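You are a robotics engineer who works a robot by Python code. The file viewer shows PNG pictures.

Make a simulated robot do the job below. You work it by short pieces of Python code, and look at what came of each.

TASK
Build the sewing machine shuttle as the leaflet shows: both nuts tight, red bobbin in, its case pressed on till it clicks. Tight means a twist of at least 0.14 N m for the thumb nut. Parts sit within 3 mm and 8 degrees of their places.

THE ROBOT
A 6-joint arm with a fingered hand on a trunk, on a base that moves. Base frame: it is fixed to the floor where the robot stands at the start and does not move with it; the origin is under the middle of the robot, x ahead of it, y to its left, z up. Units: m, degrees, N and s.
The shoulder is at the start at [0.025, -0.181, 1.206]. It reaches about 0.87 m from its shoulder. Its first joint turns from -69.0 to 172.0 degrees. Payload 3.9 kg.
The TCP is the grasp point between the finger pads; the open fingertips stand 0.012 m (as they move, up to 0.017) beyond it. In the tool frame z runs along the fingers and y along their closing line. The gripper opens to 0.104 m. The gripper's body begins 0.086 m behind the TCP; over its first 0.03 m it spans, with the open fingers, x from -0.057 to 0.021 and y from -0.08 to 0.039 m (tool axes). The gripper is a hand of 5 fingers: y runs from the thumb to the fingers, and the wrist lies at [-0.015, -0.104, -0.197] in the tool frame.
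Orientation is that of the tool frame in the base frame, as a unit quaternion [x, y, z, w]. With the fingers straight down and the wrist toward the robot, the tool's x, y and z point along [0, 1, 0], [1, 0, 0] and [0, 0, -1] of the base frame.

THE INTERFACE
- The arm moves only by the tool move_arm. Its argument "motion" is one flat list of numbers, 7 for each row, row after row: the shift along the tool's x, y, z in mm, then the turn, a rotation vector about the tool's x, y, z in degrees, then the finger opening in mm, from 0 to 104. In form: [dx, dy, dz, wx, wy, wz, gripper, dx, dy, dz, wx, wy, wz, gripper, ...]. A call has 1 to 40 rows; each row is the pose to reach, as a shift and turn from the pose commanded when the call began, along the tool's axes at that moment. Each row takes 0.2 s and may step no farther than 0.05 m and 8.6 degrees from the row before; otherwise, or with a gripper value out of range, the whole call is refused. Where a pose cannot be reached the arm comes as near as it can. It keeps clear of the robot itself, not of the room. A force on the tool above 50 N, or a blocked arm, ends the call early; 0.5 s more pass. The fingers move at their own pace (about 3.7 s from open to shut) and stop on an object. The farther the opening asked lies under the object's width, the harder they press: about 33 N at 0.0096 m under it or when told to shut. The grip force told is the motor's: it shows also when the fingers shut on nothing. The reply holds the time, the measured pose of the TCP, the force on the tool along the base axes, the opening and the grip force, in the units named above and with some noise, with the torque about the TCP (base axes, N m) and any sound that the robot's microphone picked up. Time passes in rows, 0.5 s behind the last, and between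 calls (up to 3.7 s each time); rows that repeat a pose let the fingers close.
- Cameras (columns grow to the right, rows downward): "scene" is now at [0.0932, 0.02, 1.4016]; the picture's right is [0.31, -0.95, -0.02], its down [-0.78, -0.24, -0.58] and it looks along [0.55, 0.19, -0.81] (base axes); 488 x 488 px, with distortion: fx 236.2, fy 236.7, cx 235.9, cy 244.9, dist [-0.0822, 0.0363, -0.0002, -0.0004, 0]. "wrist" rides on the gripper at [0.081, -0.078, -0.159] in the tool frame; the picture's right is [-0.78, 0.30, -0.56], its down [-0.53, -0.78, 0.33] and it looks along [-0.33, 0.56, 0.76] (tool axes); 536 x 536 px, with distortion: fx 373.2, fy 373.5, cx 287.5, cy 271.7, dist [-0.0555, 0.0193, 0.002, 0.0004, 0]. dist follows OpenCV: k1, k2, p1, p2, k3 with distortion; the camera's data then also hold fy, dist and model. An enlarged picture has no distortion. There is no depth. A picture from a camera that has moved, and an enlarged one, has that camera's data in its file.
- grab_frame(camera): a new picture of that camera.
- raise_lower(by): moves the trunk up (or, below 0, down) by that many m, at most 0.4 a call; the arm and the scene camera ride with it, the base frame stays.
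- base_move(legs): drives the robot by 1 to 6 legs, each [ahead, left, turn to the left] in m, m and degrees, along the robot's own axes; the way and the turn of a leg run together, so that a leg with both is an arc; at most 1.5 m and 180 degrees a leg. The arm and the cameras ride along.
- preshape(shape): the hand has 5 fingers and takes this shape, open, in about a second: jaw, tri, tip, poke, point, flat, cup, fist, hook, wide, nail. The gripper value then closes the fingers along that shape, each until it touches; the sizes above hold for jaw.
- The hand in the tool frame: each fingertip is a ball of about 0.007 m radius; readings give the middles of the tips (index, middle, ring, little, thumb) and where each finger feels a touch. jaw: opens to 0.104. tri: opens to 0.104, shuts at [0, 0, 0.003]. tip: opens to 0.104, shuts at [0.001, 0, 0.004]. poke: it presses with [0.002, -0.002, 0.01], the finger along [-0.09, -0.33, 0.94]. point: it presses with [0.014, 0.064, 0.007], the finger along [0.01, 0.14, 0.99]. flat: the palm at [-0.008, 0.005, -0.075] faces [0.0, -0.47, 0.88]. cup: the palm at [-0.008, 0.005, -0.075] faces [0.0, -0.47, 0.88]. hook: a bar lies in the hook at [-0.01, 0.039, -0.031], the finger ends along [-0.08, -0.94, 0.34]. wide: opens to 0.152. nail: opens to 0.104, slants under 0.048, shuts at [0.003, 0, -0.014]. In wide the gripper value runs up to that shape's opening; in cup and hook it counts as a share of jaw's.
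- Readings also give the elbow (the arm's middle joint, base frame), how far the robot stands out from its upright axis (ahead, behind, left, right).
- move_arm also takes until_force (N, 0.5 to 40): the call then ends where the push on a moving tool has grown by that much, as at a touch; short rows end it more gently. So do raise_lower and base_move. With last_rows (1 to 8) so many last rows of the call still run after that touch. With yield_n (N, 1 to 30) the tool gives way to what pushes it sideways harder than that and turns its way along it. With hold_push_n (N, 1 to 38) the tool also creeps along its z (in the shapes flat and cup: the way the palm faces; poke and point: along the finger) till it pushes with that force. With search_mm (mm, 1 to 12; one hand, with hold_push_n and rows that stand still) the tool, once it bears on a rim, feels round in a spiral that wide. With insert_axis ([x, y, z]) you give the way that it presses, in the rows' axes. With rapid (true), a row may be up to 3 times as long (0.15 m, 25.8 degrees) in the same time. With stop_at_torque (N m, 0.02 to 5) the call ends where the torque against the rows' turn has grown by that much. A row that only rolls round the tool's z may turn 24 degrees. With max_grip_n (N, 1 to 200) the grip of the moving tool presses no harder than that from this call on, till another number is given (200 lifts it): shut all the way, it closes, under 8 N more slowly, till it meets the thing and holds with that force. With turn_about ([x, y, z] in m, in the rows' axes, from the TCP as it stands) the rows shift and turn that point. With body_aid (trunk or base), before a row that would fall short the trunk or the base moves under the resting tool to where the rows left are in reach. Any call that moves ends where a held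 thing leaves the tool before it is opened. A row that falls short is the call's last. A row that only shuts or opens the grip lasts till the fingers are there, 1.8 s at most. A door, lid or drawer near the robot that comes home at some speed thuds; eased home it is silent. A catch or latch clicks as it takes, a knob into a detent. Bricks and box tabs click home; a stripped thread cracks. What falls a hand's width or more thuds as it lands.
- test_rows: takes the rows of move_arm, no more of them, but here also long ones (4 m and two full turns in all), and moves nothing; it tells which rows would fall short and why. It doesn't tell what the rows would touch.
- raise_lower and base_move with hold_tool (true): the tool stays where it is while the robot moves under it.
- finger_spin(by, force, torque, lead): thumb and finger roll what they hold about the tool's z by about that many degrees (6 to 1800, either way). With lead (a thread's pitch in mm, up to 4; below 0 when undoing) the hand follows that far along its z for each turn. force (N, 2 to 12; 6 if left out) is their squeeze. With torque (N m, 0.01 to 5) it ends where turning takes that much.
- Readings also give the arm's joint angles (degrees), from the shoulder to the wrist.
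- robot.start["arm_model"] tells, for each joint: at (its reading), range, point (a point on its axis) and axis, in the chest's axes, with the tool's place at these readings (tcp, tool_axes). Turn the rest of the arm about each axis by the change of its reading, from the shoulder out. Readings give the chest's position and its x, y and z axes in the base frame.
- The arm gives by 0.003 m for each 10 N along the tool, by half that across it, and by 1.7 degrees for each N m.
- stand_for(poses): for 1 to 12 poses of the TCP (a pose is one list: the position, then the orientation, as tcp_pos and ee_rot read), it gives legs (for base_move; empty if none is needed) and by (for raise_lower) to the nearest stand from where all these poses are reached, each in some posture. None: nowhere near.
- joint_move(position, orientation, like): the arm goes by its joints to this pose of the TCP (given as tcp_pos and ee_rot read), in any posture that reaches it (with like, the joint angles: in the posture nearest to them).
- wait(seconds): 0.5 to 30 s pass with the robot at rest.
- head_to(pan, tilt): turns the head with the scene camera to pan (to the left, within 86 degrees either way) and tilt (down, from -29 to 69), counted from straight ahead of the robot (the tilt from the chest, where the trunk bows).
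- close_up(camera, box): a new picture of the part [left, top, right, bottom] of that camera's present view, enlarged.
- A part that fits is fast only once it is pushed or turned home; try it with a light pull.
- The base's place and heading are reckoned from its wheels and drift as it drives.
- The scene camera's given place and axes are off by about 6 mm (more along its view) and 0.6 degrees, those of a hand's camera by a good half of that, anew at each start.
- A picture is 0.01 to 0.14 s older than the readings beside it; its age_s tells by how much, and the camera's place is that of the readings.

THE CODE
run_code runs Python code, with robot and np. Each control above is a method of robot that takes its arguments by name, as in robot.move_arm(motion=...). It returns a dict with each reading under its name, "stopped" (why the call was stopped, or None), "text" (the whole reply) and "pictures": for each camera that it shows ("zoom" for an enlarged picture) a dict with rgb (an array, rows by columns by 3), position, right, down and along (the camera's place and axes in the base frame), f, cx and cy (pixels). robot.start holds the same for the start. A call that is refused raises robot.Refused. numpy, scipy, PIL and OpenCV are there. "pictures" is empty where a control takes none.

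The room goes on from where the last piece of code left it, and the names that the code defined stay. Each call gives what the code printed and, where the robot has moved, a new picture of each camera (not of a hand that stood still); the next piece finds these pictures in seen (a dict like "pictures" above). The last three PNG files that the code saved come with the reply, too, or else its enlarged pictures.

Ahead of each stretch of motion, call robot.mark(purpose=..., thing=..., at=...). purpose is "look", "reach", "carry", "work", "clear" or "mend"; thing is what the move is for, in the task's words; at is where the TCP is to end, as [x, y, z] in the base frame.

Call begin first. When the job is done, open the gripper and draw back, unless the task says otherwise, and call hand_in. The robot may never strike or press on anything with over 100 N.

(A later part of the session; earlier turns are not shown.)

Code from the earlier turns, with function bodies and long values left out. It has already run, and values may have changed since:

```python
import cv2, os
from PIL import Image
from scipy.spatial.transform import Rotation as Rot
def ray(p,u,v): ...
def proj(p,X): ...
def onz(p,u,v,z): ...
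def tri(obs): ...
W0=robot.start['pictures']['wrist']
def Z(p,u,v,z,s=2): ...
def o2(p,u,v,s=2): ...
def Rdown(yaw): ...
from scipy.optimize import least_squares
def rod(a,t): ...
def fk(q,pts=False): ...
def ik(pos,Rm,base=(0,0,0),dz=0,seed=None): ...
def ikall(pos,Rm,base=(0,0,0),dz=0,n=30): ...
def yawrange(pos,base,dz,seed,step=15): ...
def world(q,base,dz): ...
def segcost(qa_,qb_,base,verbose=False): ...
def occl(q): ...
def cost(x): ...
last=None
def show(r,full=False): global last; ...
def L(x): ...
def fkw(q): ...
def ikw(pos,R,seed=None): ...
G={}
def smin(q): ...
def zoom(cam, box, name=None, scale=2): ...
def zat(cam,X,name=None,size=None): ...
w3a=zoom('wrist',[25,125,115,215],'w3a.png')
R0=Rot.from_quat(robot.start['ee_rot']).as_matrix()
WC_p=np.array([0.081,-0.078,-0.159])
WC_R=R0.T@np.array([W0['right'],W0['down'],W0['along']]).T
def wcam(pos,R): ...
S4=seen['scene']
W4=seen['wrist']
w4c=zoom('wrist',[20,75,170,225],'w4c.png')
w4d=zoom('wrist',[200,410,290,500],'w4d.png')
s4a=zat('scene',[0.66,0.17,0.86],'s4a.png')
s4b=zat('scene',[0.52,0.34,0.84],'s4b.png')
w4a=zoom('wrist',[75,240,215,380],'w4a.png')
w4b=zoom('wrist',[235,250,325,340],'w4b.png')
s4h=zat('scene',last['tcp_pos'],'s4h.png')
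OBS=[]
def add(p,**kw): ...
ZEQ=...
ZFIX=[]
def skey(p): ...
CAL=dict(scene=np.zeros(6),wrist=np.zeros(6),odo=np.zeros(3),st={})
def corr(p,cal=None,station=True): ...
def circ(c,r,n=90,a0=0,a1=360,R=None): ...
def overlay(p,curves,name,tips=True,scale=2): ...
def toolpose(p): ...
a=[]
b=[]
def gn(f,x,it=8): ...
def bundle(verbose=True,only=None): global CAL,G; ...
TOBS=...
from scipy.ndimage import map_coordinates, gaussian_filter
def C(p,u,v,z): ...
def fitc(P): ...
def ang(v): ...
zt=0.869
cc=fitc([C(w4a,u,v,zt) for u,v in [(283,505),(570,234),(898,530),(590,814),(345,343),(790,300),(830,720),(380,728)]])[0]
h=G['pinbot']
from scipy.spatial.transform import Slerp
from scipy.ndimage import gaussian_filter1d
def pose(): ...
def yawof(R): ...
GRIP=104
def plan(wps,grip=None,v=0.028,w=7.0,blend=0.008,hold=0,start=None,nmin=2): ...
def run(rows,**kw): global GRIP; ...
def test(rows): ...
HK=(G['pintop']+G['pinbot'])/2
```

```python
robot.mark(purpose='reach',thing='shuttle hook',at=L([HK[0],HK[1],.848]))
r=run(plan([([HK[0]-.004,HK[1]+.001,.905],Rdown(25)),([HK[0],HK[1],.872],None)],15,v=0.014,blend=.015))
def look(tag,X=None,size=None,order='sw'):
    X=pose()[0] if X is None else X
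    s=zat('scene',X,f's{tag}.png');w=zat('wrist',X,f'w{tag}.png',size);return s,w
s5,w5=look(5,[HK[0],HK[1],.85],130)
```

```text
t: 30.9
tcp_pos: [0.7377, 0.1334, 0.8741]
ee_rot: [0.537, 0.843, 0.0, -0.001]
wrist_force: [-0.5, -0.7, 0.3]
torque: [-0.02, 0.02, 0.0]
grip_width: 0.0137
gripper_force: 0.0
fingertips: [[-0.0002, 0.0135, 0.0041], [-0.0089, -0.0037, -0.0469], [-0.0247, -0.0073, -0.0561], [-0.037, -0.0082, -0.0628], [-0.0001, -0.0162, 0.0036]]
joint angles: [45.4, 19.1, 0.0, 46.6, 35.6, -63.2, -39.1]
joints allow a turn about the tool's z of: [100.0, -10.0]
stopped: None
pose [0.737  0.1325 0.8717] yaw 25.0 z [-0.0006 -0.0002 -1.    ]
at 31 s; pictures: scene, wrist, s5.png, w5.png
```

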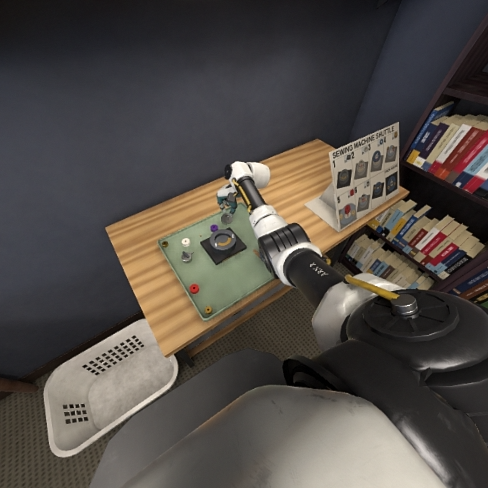

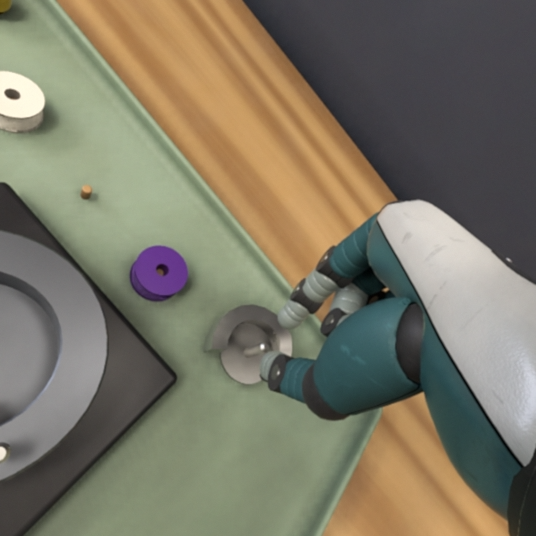

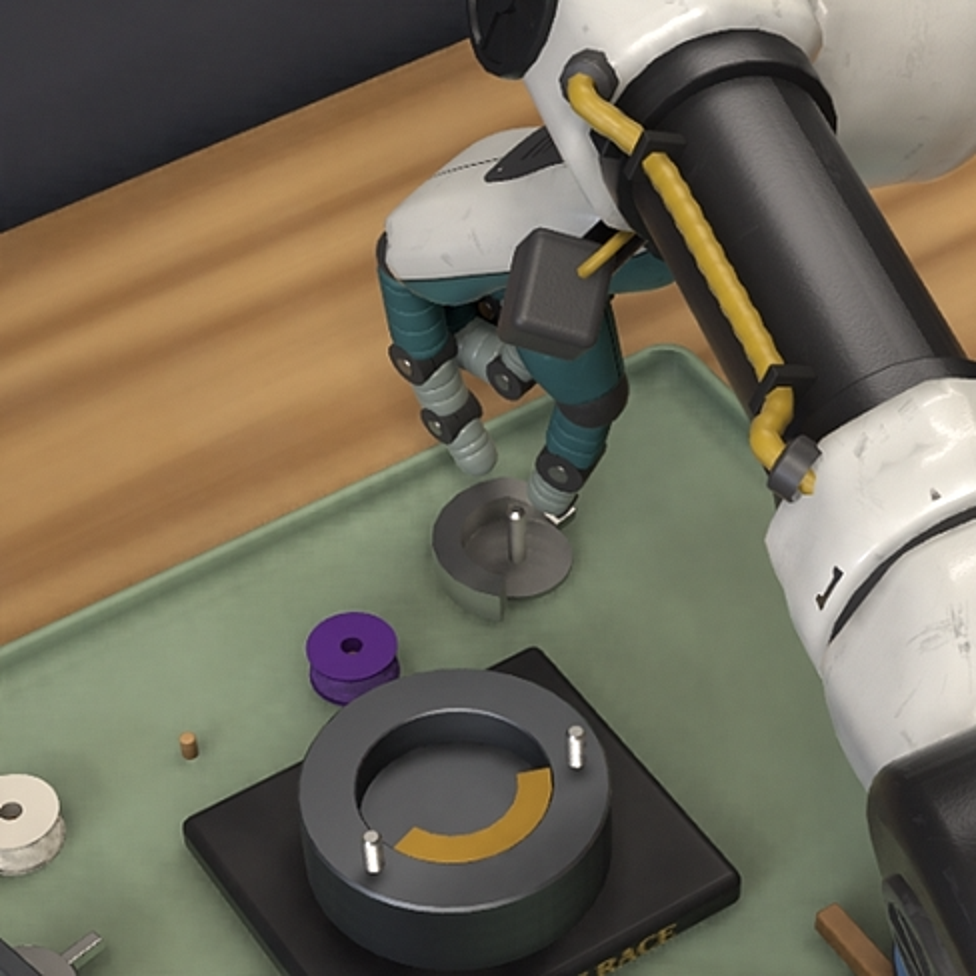

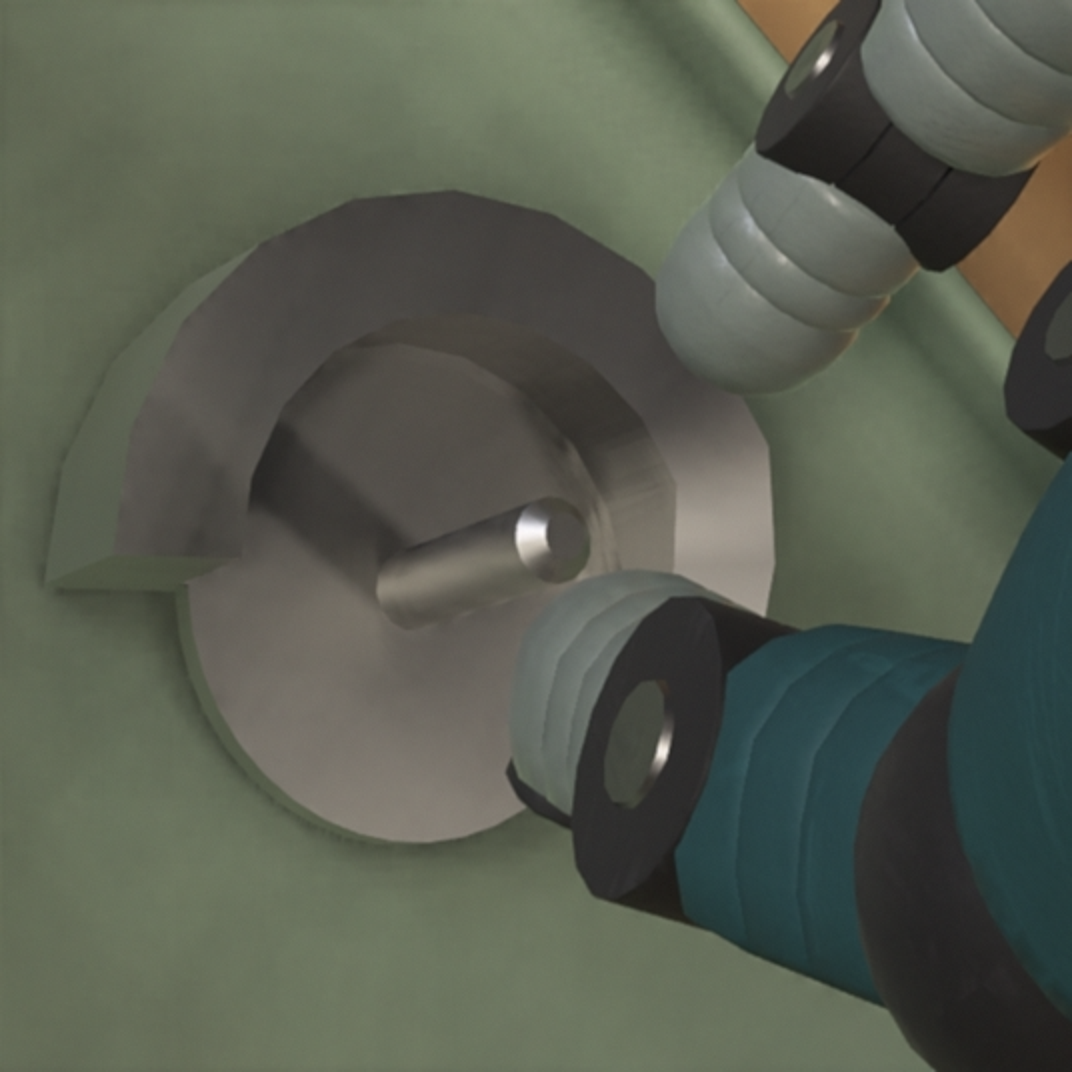

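```python
w5p=zat('wrist',G['purple'],'w5p.png');w5w=zat('wrist',G['white'],'w5w.png')
def sheet(ps,name,scale=1):
    Image.fromarray(np.hstack([cv2.resize(p['rgb'],None,fx=scale,fy=scale) for p in ps])).save(name)
add(w5,pintop=(567,538),pinbot=(413,587),hookLouttop=(116,555),hookLintop=(242,557),hookLoutbot=(45,586))
add(s5,pintop=(515,512),purple=(351,646),sLtop=(371,837),sRtop=(575,732),white=(10,811))
TOBS+=[o2(w5,756,296)+(w5['tips'][0],.0004),o2(s5,475,455)+(s5['tips'][0],.001),o2(s5,553,491)+(s5['tips'][4],.001)]
bundle(only=['pintop','pinbot','hookLoutbot','hookLouttop','sLtop','sRtop'])
overlay(w5,[[G['pintop']]],'a1.png')
print(pose()[0],robot.grab_frame(camera='wrist')['text'])
```

```text
cost 88.56180068622952 142
scene [0.0186 1.582  6.7532] [ 0.5068 -0.5108  0.1257]
wrist [-2.1959  0.9491 -2.8716] [0.0658 0.113  0.2742]
odo [-0.003   0.0052 -0.0032] max station 1.3
sLtop [0.6157 0.2419 0.8822] [0.5 0.4 0.6]
sRtop [0.6215 0.173  0.8821] [0.5 0.4 0.6]
pintop [0.7375 0.1322 0.851 ] [0.7 0.4 0.7]
pinbot [0.7375 0.1324 0.8292] [0.7 0.4 0.7]
hookLouttop [0.7156 0.15   0.8398] [0.6 0.4 0.7]
hookLoutbot [0.7158 0.1498 0.8272] [0.6 0.4 0.7]
big [('sRtop', ('wrist', 7.5), array([-0.9,  3.2]))]
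tips [ 0.1 -1.5 -0.4  0.2  0.   1.2 -0.5 -0.1  0.2  1.5  0.6 -0.8 -0.7 -0.5]
[0.737  0.1325 0.8717] taken
at 31 s; pictures: w5p.png, w5w.png, a1.png
```

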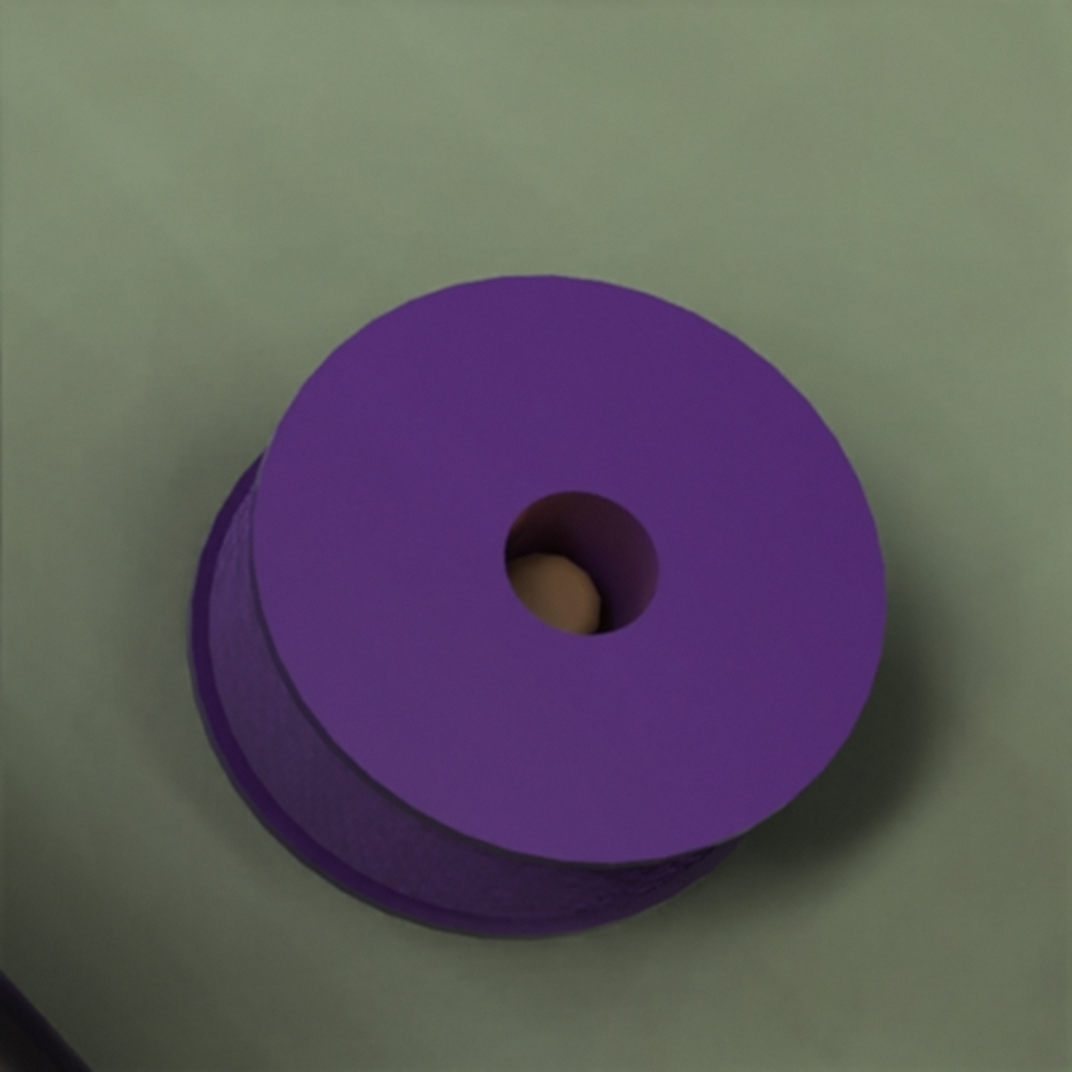

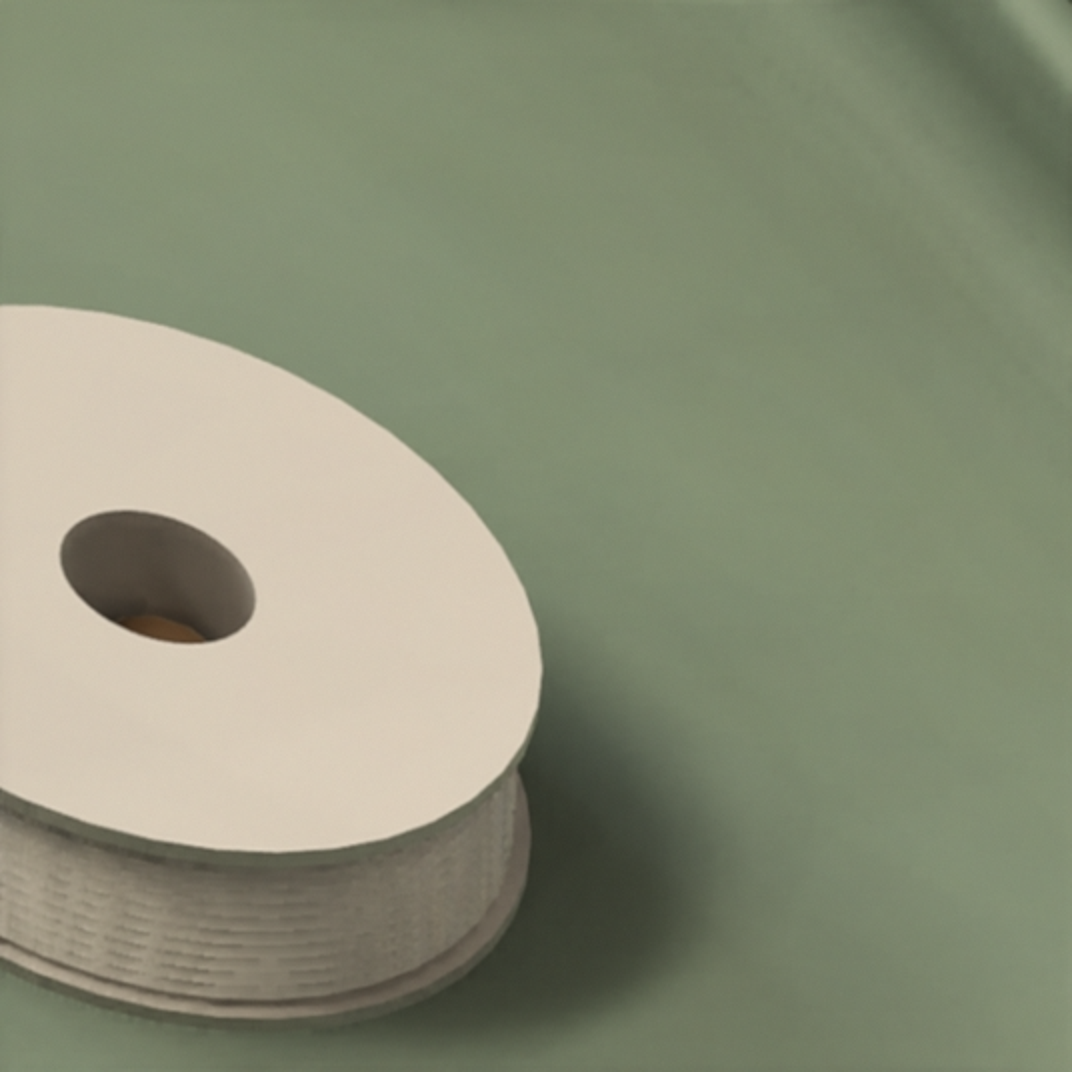

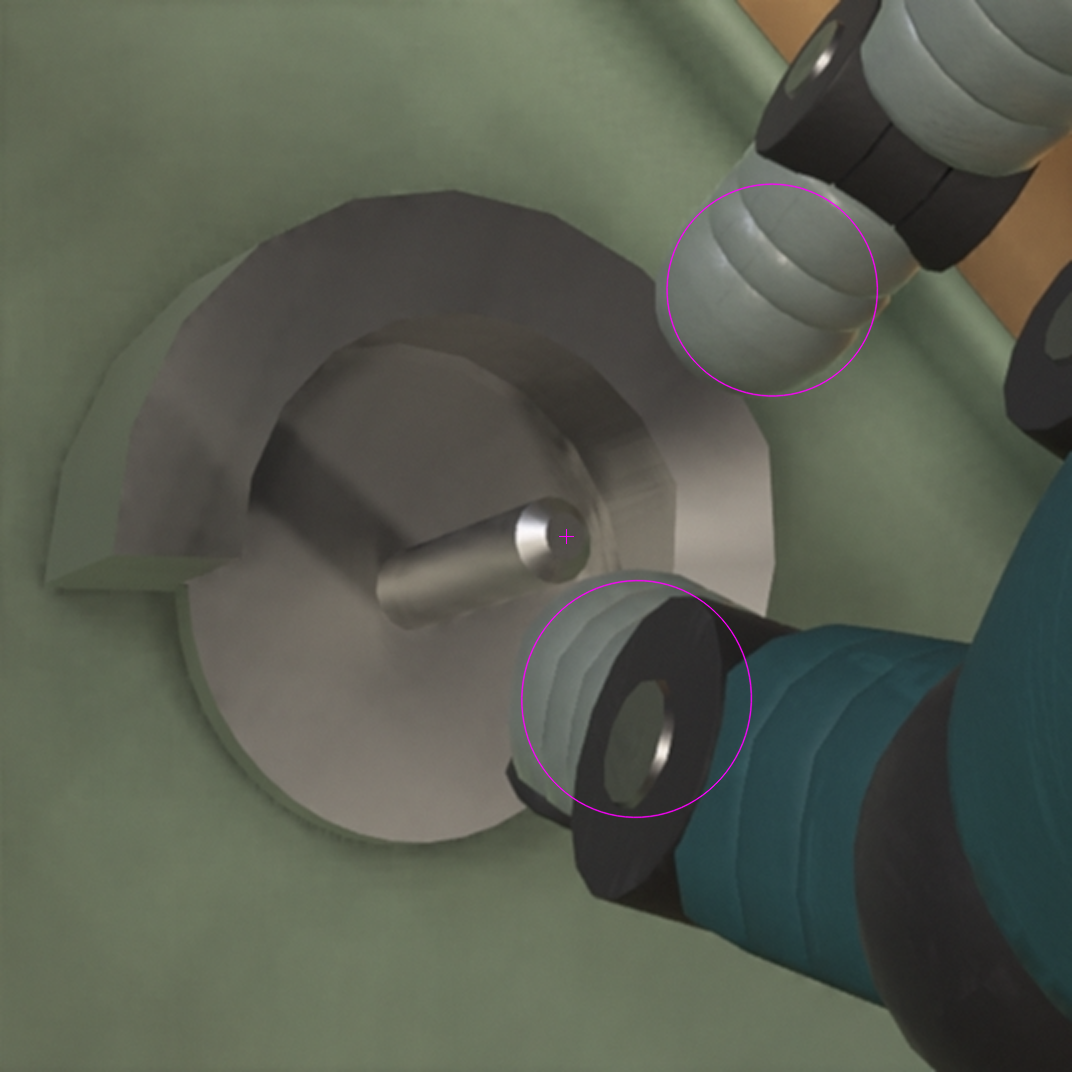

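```python
add(w5p,purple=(581,563));add(w5w,white=(158,577))
bundle(only=['pintop','pinbot'])
HK=(G['pintop']+G['pinbot'])/2
t=HK-Rdown(25).apply([.0003,-.0007,0]);t[2]=G['pintop'][2]-.0025;print(t)
r=run(plan([(t,Rdown(25))],v=0.006),until_force=4)
s6,w6=look(6,[HK[0],HK[1],.84],140)
overlay(w6,[[G['pintop']]],'w6.png')
```

```text
cost 92.25807756682816 146
scene [-0.2458  1.4222  6.5399] [ 0.4936 -0.4948  0.1127]
wrist [-2.1344  0.937  -2.9774] [0.0688 0.1049 0.297 ]
odo [-0.003   0.0047 -0.0029] max station 1.0
pintop [0.7377 0.1322 0.8508] [0.6 0.4 0.6]
pinbot [0.7378 0.1324 0.829 ] [0.6 0.4 0.7]
big [('sRtop', ('wrist', 7.5), array([-1. ,  3.2]))]
tips [ 0.1 -1.5 -0.5  0.2  0.1  1.1 -0.5 -0.1  0.1  1.5  0.6 -0.8 -0.7 -0.5]
[0.7385 0.1323 0.8483]
t: 32.5
tcp_pos: [0.7404, 0.1323, 0.8519]
ee_rot: [0.537, 0.843, 0.0, -0.001]
wrist_force: [-0.1, 0.1, 2.5]
torque: [0.02, -0.01, -0.03]
grip_width: 0.0138
gripper_force: 0.0
fingertips: [[0.0006, 0.0129, 0.0039], [-0.0089, -0.0037, -0.0469], [-0.0247, -0.0073, -0.0561], [-0.037, -0.0082, -0.0628], [-0.0001, -0.0162, 0.0036]]
touch: [[0.0041, 0.0149, 0.0098], -, -, -, -]
joint angles: [48.5, 18.4, 0.0, 37.3, 36.6, -58.0, -43.6]
joints allow a turn about the tool's z of: [90.0, 0.0]
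stopped: None
pose [0.741  0.1324 0.8493] yaw 25.06 z [-0.0001  0.0008 -1.    ]
at 32 s; pictures: scene, wrist, s6.png, w6.png
```

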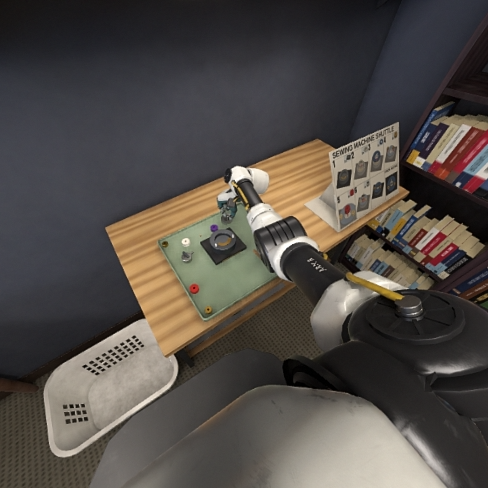

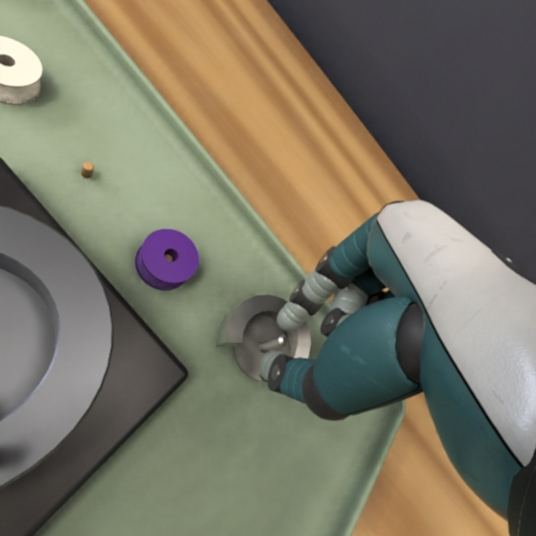

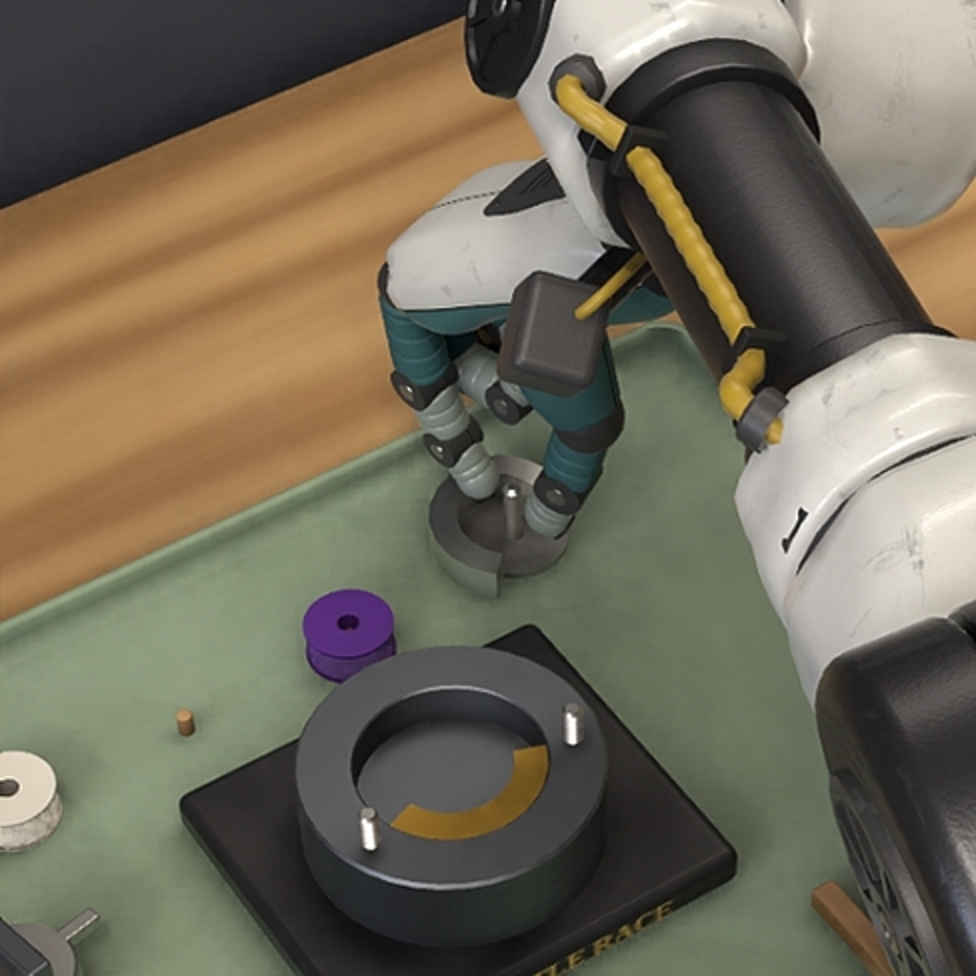

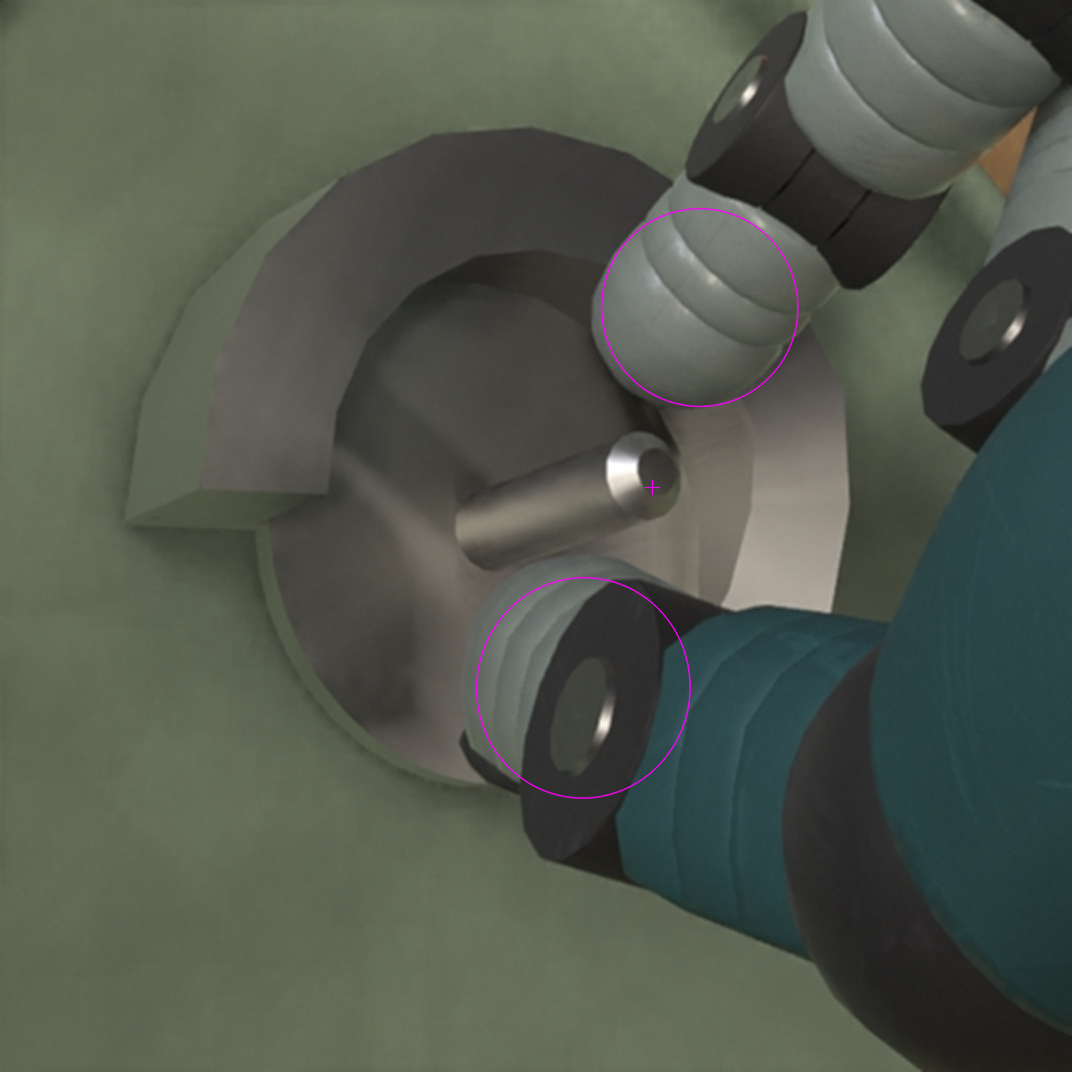

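```python
def holefit(p,X,r):
    """sub-pixel centre of a horizontal circle of radius r near X (edge search)."""
    c=corr(p);im=gaussian_filter(p['rgb'].astype(float),(1,1,0));X=np.array(X,float)
    for wdt in [0.6*r,0.3*r,0.15*r]:
        wdt=min(wdt,.0025);a=np.linspace(0,2*np.pi,48,endpoint=False);rr=r+np.linspace(-wdt,wdt,61);pts=[]
        for t in a:
            P=X+np.c_[rr*np.cos(t),rr*np.sin(t),0*rr];uv=proj(c,P)
            v=np.array([map_coordinates(im[...,k],[uv[:,1],uv[:,0]],order=1,mode='nearest') for k in range(3)])
            pts.append(P[np.argmax(np.linalg.norm(np.gradient(v,axis=1),axis=0))])
        pts=np.array(pts)
        for k in range(3):
            X,rf,sd=fitc(pts);e=np.abs(np.linalg.norm(pts-X,axis=1)-rf);pts=pts[e<=max(np.percentile(e,85),5e-5)]
    return X,rf,sd,proj(c,X)
def addhole(cam,name,r):
    p=zat(cam,G[name]);X,rf,sd,uv=holefit(p,G[name],r)
    ok=abs(rf-r)<.0004 and sd<.12
    print(name,((X-G[name])*1000).round(2),round(rf*1000,2),round(sd,3),ok)
    if ok: OBS.append((name,p,uv[0],uv[1]))
def intool(p,X):
    o,R=toolpose(p);return R.inv().apply(np.array(X)-o)
addhole('wrist','purple',.0036);addhole('wrist','white',.0036)
X=Z(corr(w6,station=False),658,471,G['pintop'][2]);print(X,intool(w6,X))
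X=Z(corr(w6,station=False),490,527,G['pinbot'][2]);print(X,intool(w6,X))
print(pose()[0],last['robot x, y, heading'],last['chest position'])
Image.new('RGB',(8,8)).save('n.png')
```

```text
purple [ 0.94  0.34 -0.  ] 3.54 0.017 True
white [0.83 0.26 0.  ] 3.54 0.022 True
[0.7388 0.1326 0.8508] [ 0.0011 -0.0018 -0.0015]
[0.7386 0.133  0.829 ] [ 0.0015 -0.0018  0.0203]
[0.741  0.1324 0.8493] [0.0869, 0.4644, 3.5] [0.0568, 0.4575, 1.309]
at 32 s; pictures: n.png
```

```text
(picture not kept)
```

```python
r=run([[.7,-1.1,0,0,0,0,15],[.7,-1.1,0,0,0,0,0],[.7,-1.1,0,0,0,0,0]],max_grip_n=14)
s7,w7=look(7,[HK[0],HK[1],.84],140)
```

```text
t: 33.7
tcp_pos: [0.7371, 0.1327, 0.85]
ee_rot: [0.537, 0.843, 0.0, -0.001]
wrist_force: [-3.1, 0.1, 0.3]
mean force: [-0.29, -0.21, -0.07]
torque: [-0.04, 0.03, 0.0]
grip_width: 0.0024
gripper_force: 14.5
fingertips: [[0.0055, 0.0051, 0.003], [-0.0087, -0.003, -0.0502], [-0.0252, -0.0068, -0.0588], [-0.0354, -0.008, -0.065], [-0.0015, -0.0057, 0.0024]]
touch: [[0.0004, 0.0028, 0.0036], -, -, -, [-0.0018, -0.0009, 0.0017]]
joint angles: [47.3, 18.5, 0.0, 39.3, 36.6, -58.6, -42.9]
joints allow a turn about the tool's z of: [90.0, 0.0]
stopped: None
pose [0.7383 0.1317 0.8465] yaw 25.05 z [-0.002   0.0019 -1.    ]
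at 34 s; pictures: scene, wrist, s7.png, w7.png
```

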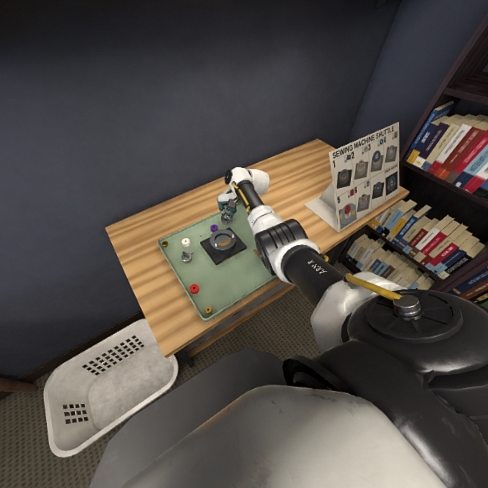

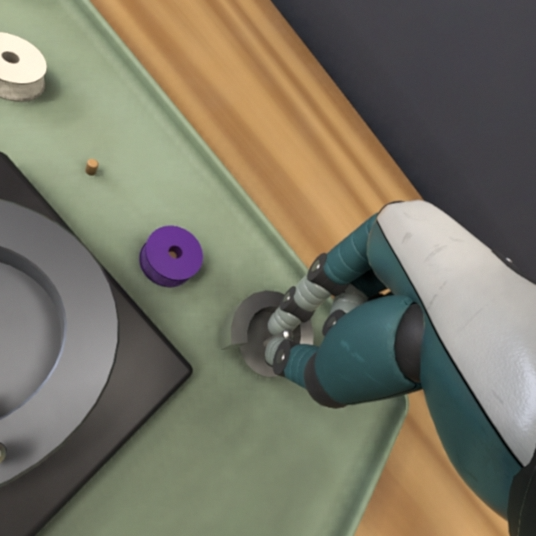

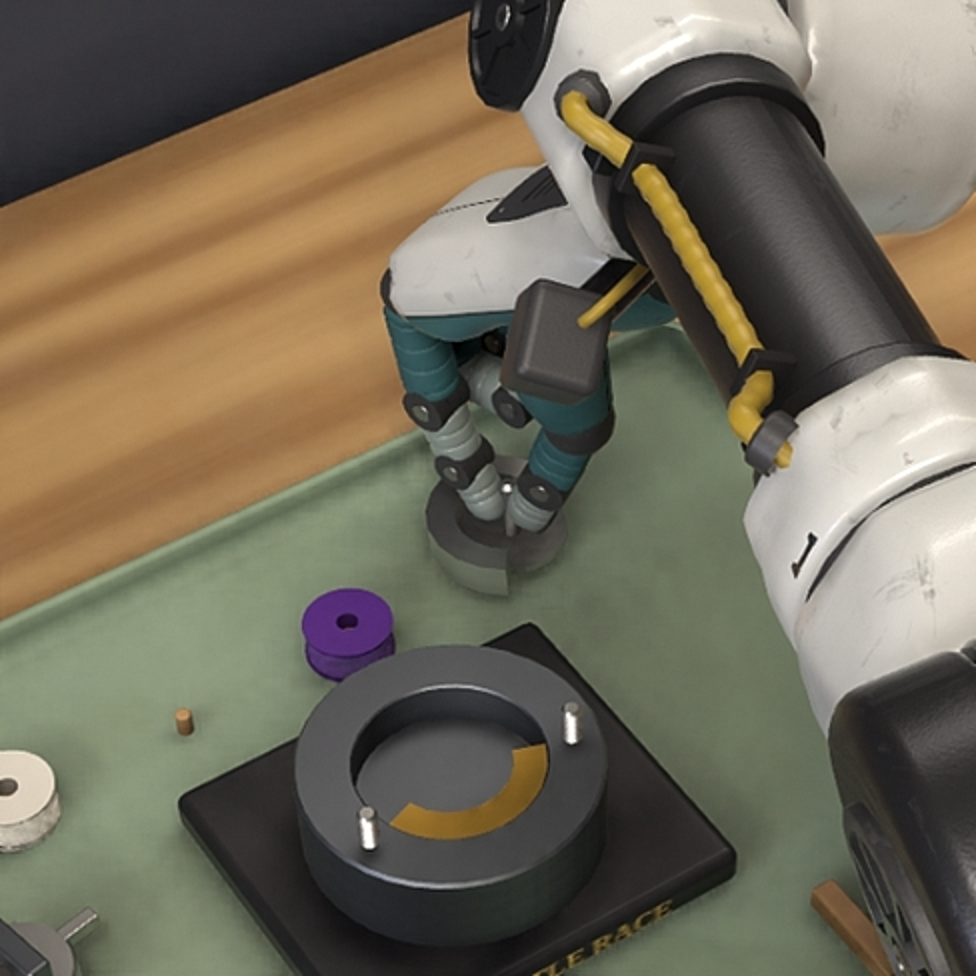

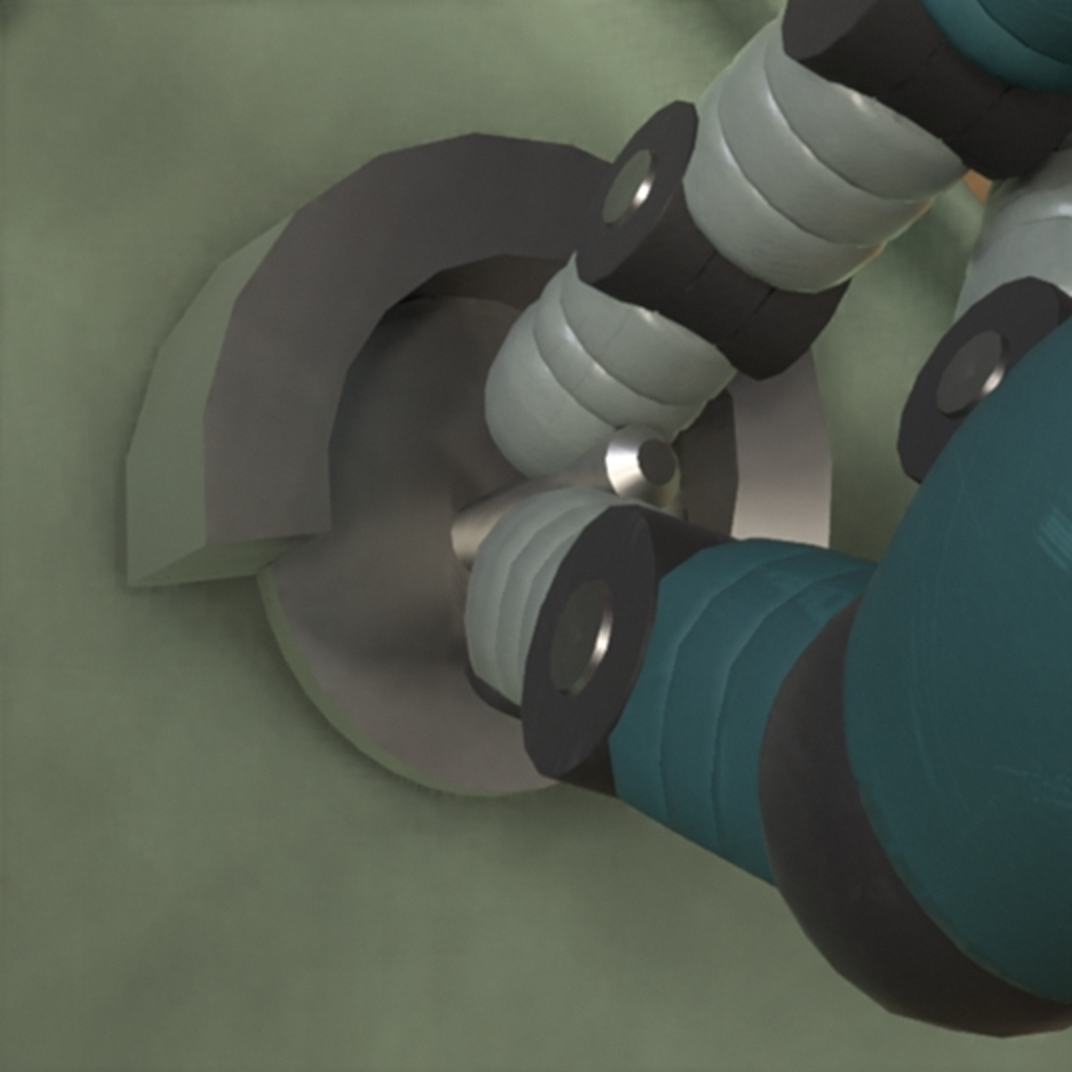

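```python
r=robot.wait(seconds=0.6);show(r);print(pose()[0])
s8,w8=look(8,[HK[0],HK[1],.84],140)
```

```text
t: 34.3
tcp_pos: [0.737, 0.1328, 0.8501]
ee_rot: [0.537, 0.843, 0.0, -0.001]
wrist_force: [0.8, 1.2, -0.5]
mean force: [-0.11, -0.48, 0.16]
torque: [-0.02, -0.03, 0.02]
grip_width: 0.0002
gripper_force: 13.9
fingertips: [[0.0019, 0.0032, 0.0031], [-0.0092, -0.0045, -0.0487], [-0.0253, -0.0071, -0.0566], [-0.0355, -0.0083, -0.0628], [-0.0069, -0.004, 0.001]]
joint angles: [47.3, 18.5, 0.0, 39.2, 36.6, -58.6, -42.9]
stopped: None
[0.7383 0.1318 0.8466]
at 34 s; pictures: scene, wrist, s8.png, w8.png
```

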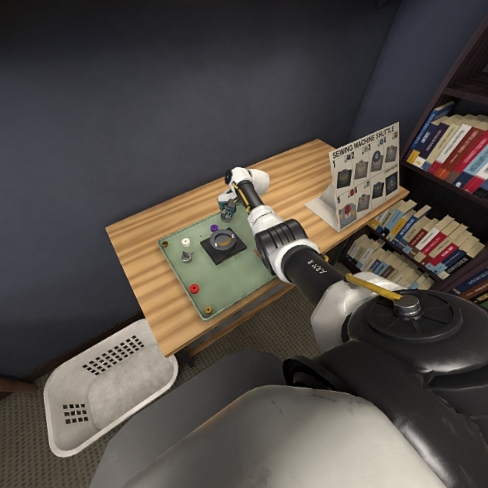

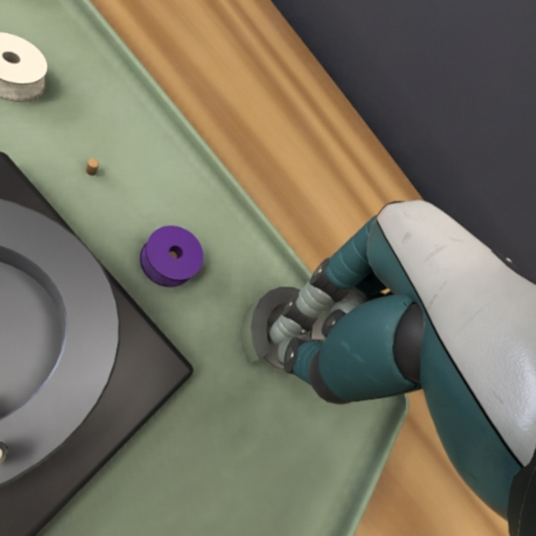

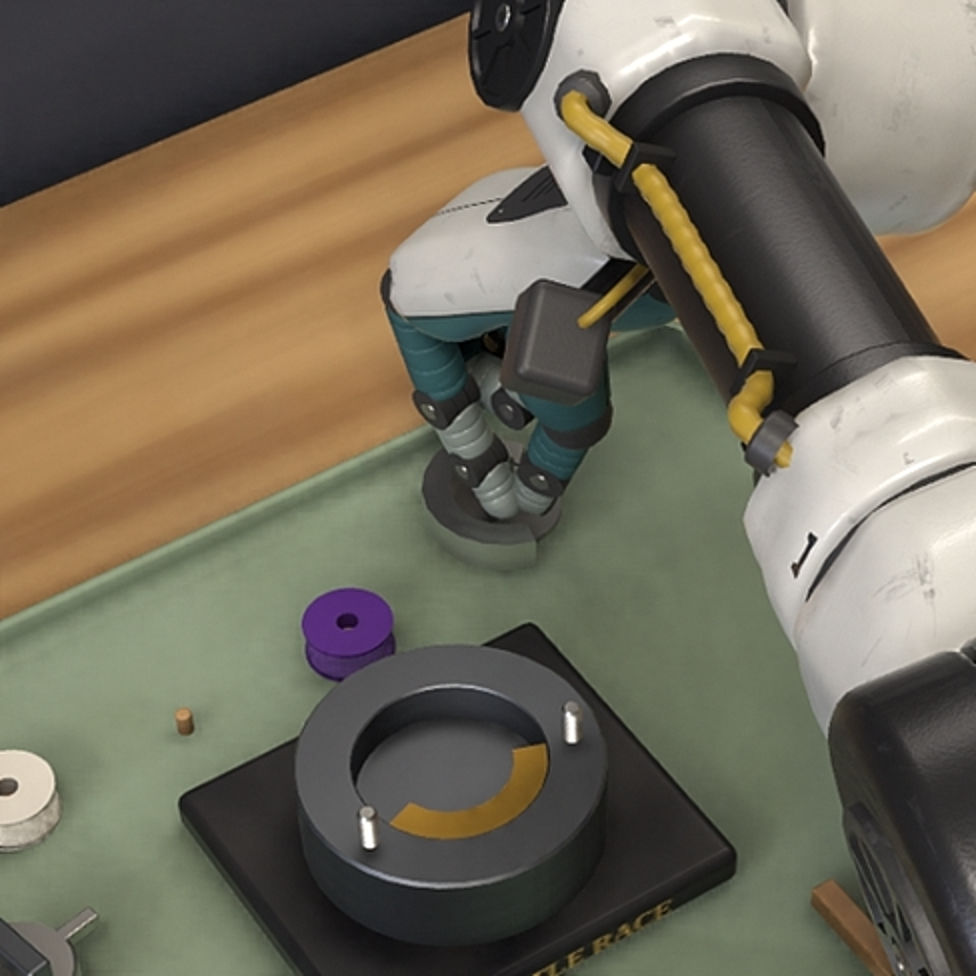

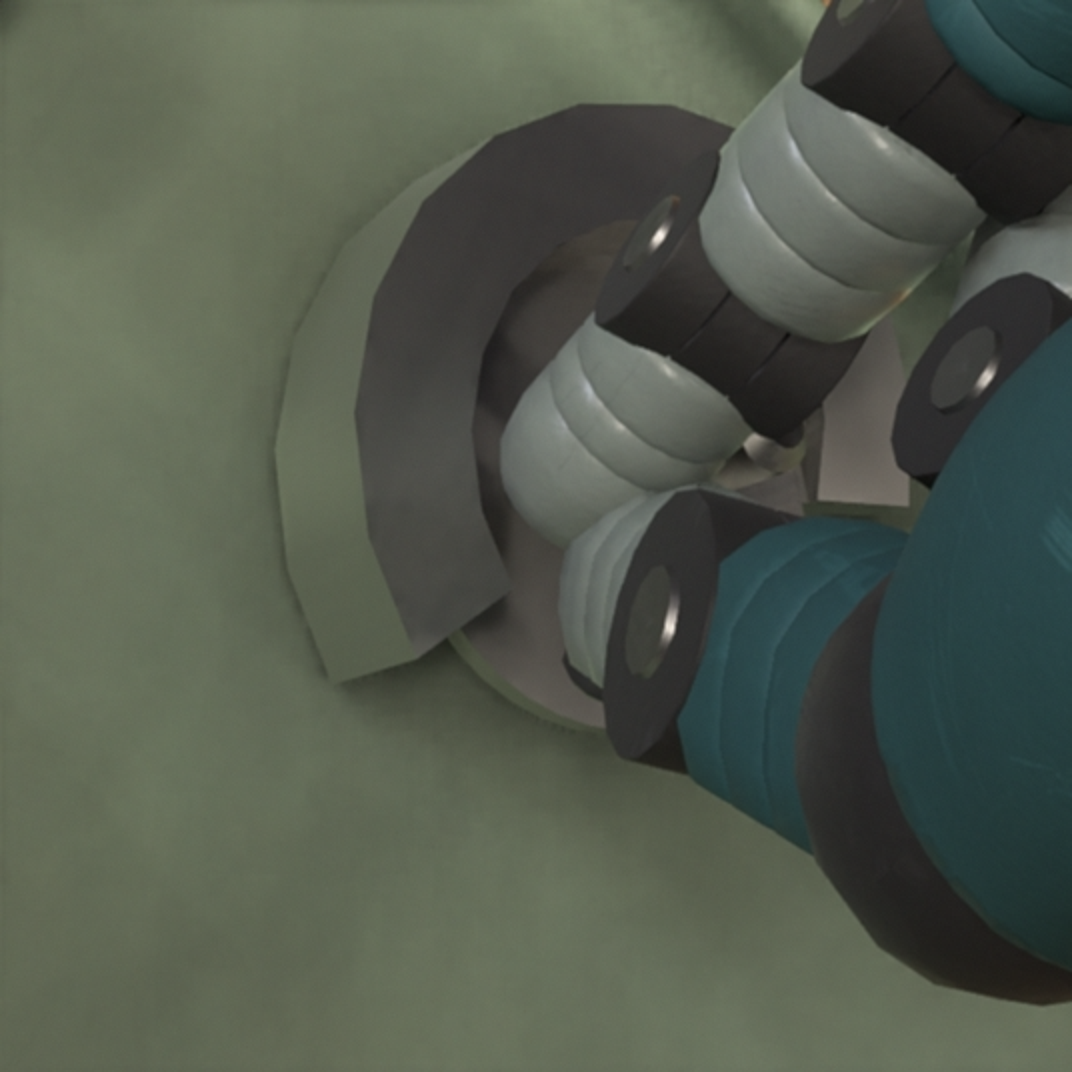

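```python
h0=G['pinbot'].copy();h0[2]=G['hookLoutbot'][2];FLOOR=h0[2]
hy=(ang(G['hookRout']-h0)+ang(G['hookLouttop']-h0))/2
Rz=lambda a:Rot.from_euler('z',a,degrees=True)
HM={k:Rz(-hy).apply(G[k]-h0) for k in ['pintop','pinbot','hookRout','hookLouttop','hookLintop','hookLoutbot']}
HM['hookRin']=Rz(-hy).apply(C(w4b,645,973,G['hookRout'][2])-h0)
print(hy,{k:(v*1000).round(2) for k,v in HM.items()})
def fitpose(obs,M,x0,flat=False):
    def f(x):
        R=Rot.from_rotvec([x[3],x[4],0],degrees=True)*Rz(x[5])
        r=[(proj(corr(p),x[:3]+R.apply(M[k]))-((u+.5)/2-.5,(v+.5)/2-.5)) for p,k,u,v in obs]
        if flat: r.append([(x[2]-x0[2])*1e4,x[3]*10,x[4]*10])
        return np.concatenate(r)
    s=least_squares(f,x0,x_scale=[.001]*3+[1]*3);print('fit',s.x,'res',s.fun.round(1));return s.x
addhole('wrist','purple',.00354);addhole('wrist','white',.00354)
add(s8,purple=(346,621),sLtop=(366,813),sRtop=(571,707))
bundle(only=[])
x=fitpose([(w8,'hookLouttop',416,658),(w8,'hookLintop',511,587),(w8,'hookLoutbot',335,683),(w8,'hookRout',910,506),(w8,'hookRin',818,501)],HM,np.r_[h0,0,0,60],True)
print(intool(w8,x[:3]))
for tilt in [0,10,15,20,25]:
    R=Rdown(x[5])*Rot.from_euler('y',-tilt,degrees=True);print(tilt,R.apply([-.015,-.104,-.197]),ikw([x[0],x[1],.848],R))
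Image.new('RGB',(8,8)).save('n.png')
```

```text
34.66300703404591 {'pintop': array([-0.13, -0.13, 23.79]), 'pinbot': array([0.  , 0.  , 1.99]), 'hookRout': array([ -7.97, -26.83,   3.38]), 'hookLouttop': array([-8.01, 26.98, 12.59]), 'hookLintop': array([-5.45, 18.3 , 12.63]), 'hookLoutbot': array([-7.93, 26.7 ,  0.  ]), 'hookRin': array([ -5.33, -18.02,   3.38])}
purple [ 0.06 -0.42 -0.  ] 3.51 0.016 True
white [ 0.04 -1.14  0.  ] 3.51 0.019 True
cost 97.0975929687677 160
scene [-0.2653  1.3281  6.1923] [ 0.4878 -0.4966  0.1083]
wrist [-2.1065  0.9983 -3.1   ] [0.0849 0.0987 0.3048]
odo [-0.0031  0.0044 -0.003 ] max station 1.3
big [('sRtop', ('wrist', 7.5), array([-0.9,  3.1]))]
tips [ 0.2 -1.6 -0.5  0.2  0.2  1.2 -0.4 -0.1  0.1  1.5  0.8 -0.8 -0.6 -0.5]
fit [ 0.75    0.1289  0.827  -0.0044  0.0123 65.9239] res [ 0.7 -0.5  0.3  0.9 -1.6  0.1  0.   0.4  0.8 -1.  -0.1 -0.   0.1]
[-0.0076  0.0094  0.0197]
0 [-0.0287 -0.1011  0.197 ] (array([ 59.7775,  20.0048,   0.    ,  19.0392,  46.6405, -67.4193, -90.43  ]), np.float64(48.16737527613667))
10 [-0.0602 -0.087   0.1966] (array([ 58.9831,  19.9352,   0.    ,  19.1081,  47.9523, -63.2251, -96.3766]), np.float64(26.81263564352821))
15 [-0.0758 -0.0801  0.1942] (array([ 58.4582,  19.9668,   0.    ,  19.1938,  49.0748, -61.0193, -99.6617]), np.float64(16.48656333816485))
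20 [-0.0911 -0.0732  0.1902] (array([  57.829 ,   20.0518,    0.    ,   19.3224,   50.5985,  -58.7369, -103.2514]), np.float64(6.477223859359433))
25 [-0.106  -0.0665  0.1849] (array([  50.1245,   20.3234,    0.    ,   32.3029,   51.2364,  -58.943 , -100.7527]), np.float64(2.813762498500931e-13))
at 34 s; pictures: n.png
```

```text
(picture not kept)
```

```python
HX=x.copy()
w7['t']=w8['t']
x7=fitpose([(w7,'hookLouttop',207,544),(w7,'hookLintop',331,531),(w7,'hookLoutbot',129,586),(w7,'pintop',657,460),(w7,'pinbot',486,536)],HM,np.r_[h0,0,0,42])
R7=Rot.from_rotvec([x7[3],x7[4],0],degrees=True)
print(intool(w7,x7[:3]+R7.apply([0,0,.0168])))
for dz,fw in [(-.1,.016),(-.13,.022)]:
    for yaw in [55,66]:
        print(dz,yaw,ik([HX[0],HX[1],.848],Rdown(yaw).as_matrix(),(fw,0,0),dz,np.array(last['joint angles'])))
Image.new('RGB',(8,8)).save('n.png')
```

```text
fit [ 0.7375  0.1332  0.8284 -1.6274  2.169  42.7672] res [ 0.5  0.1 -0.4 -1.  -0.3  0.6 -0.1  0.5  0.3 -0.2]
[0.0019 0.0007 0.0013]
-0.1 55 (array([ 68.0799,  21.9579,   0.    ,  18.9141,  43.8323, -76.9113, -76.679 ]), np.float64(4.579943795052072))
-0.1 66 (array([ 68.3599,  21.9396,   0.    ,  19.0597,  44.3509, -81.0427, -85.7886]), np.float64(17.694895013737355))
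-0.13 55 (array([ 62.7187,  23.0501,   0.    ,  34.1495,  45.2186, -85.2239, -69.3099]), np.float64(5.352135893807605e-13))
-0.13 66 (array([ 71.0736,  22.4361,   0.    ,  19.0601,  43.6836, -85.0646, -84.3628]), np.float64(9.551824374670149))
at 34 s; pictures: n.png
```

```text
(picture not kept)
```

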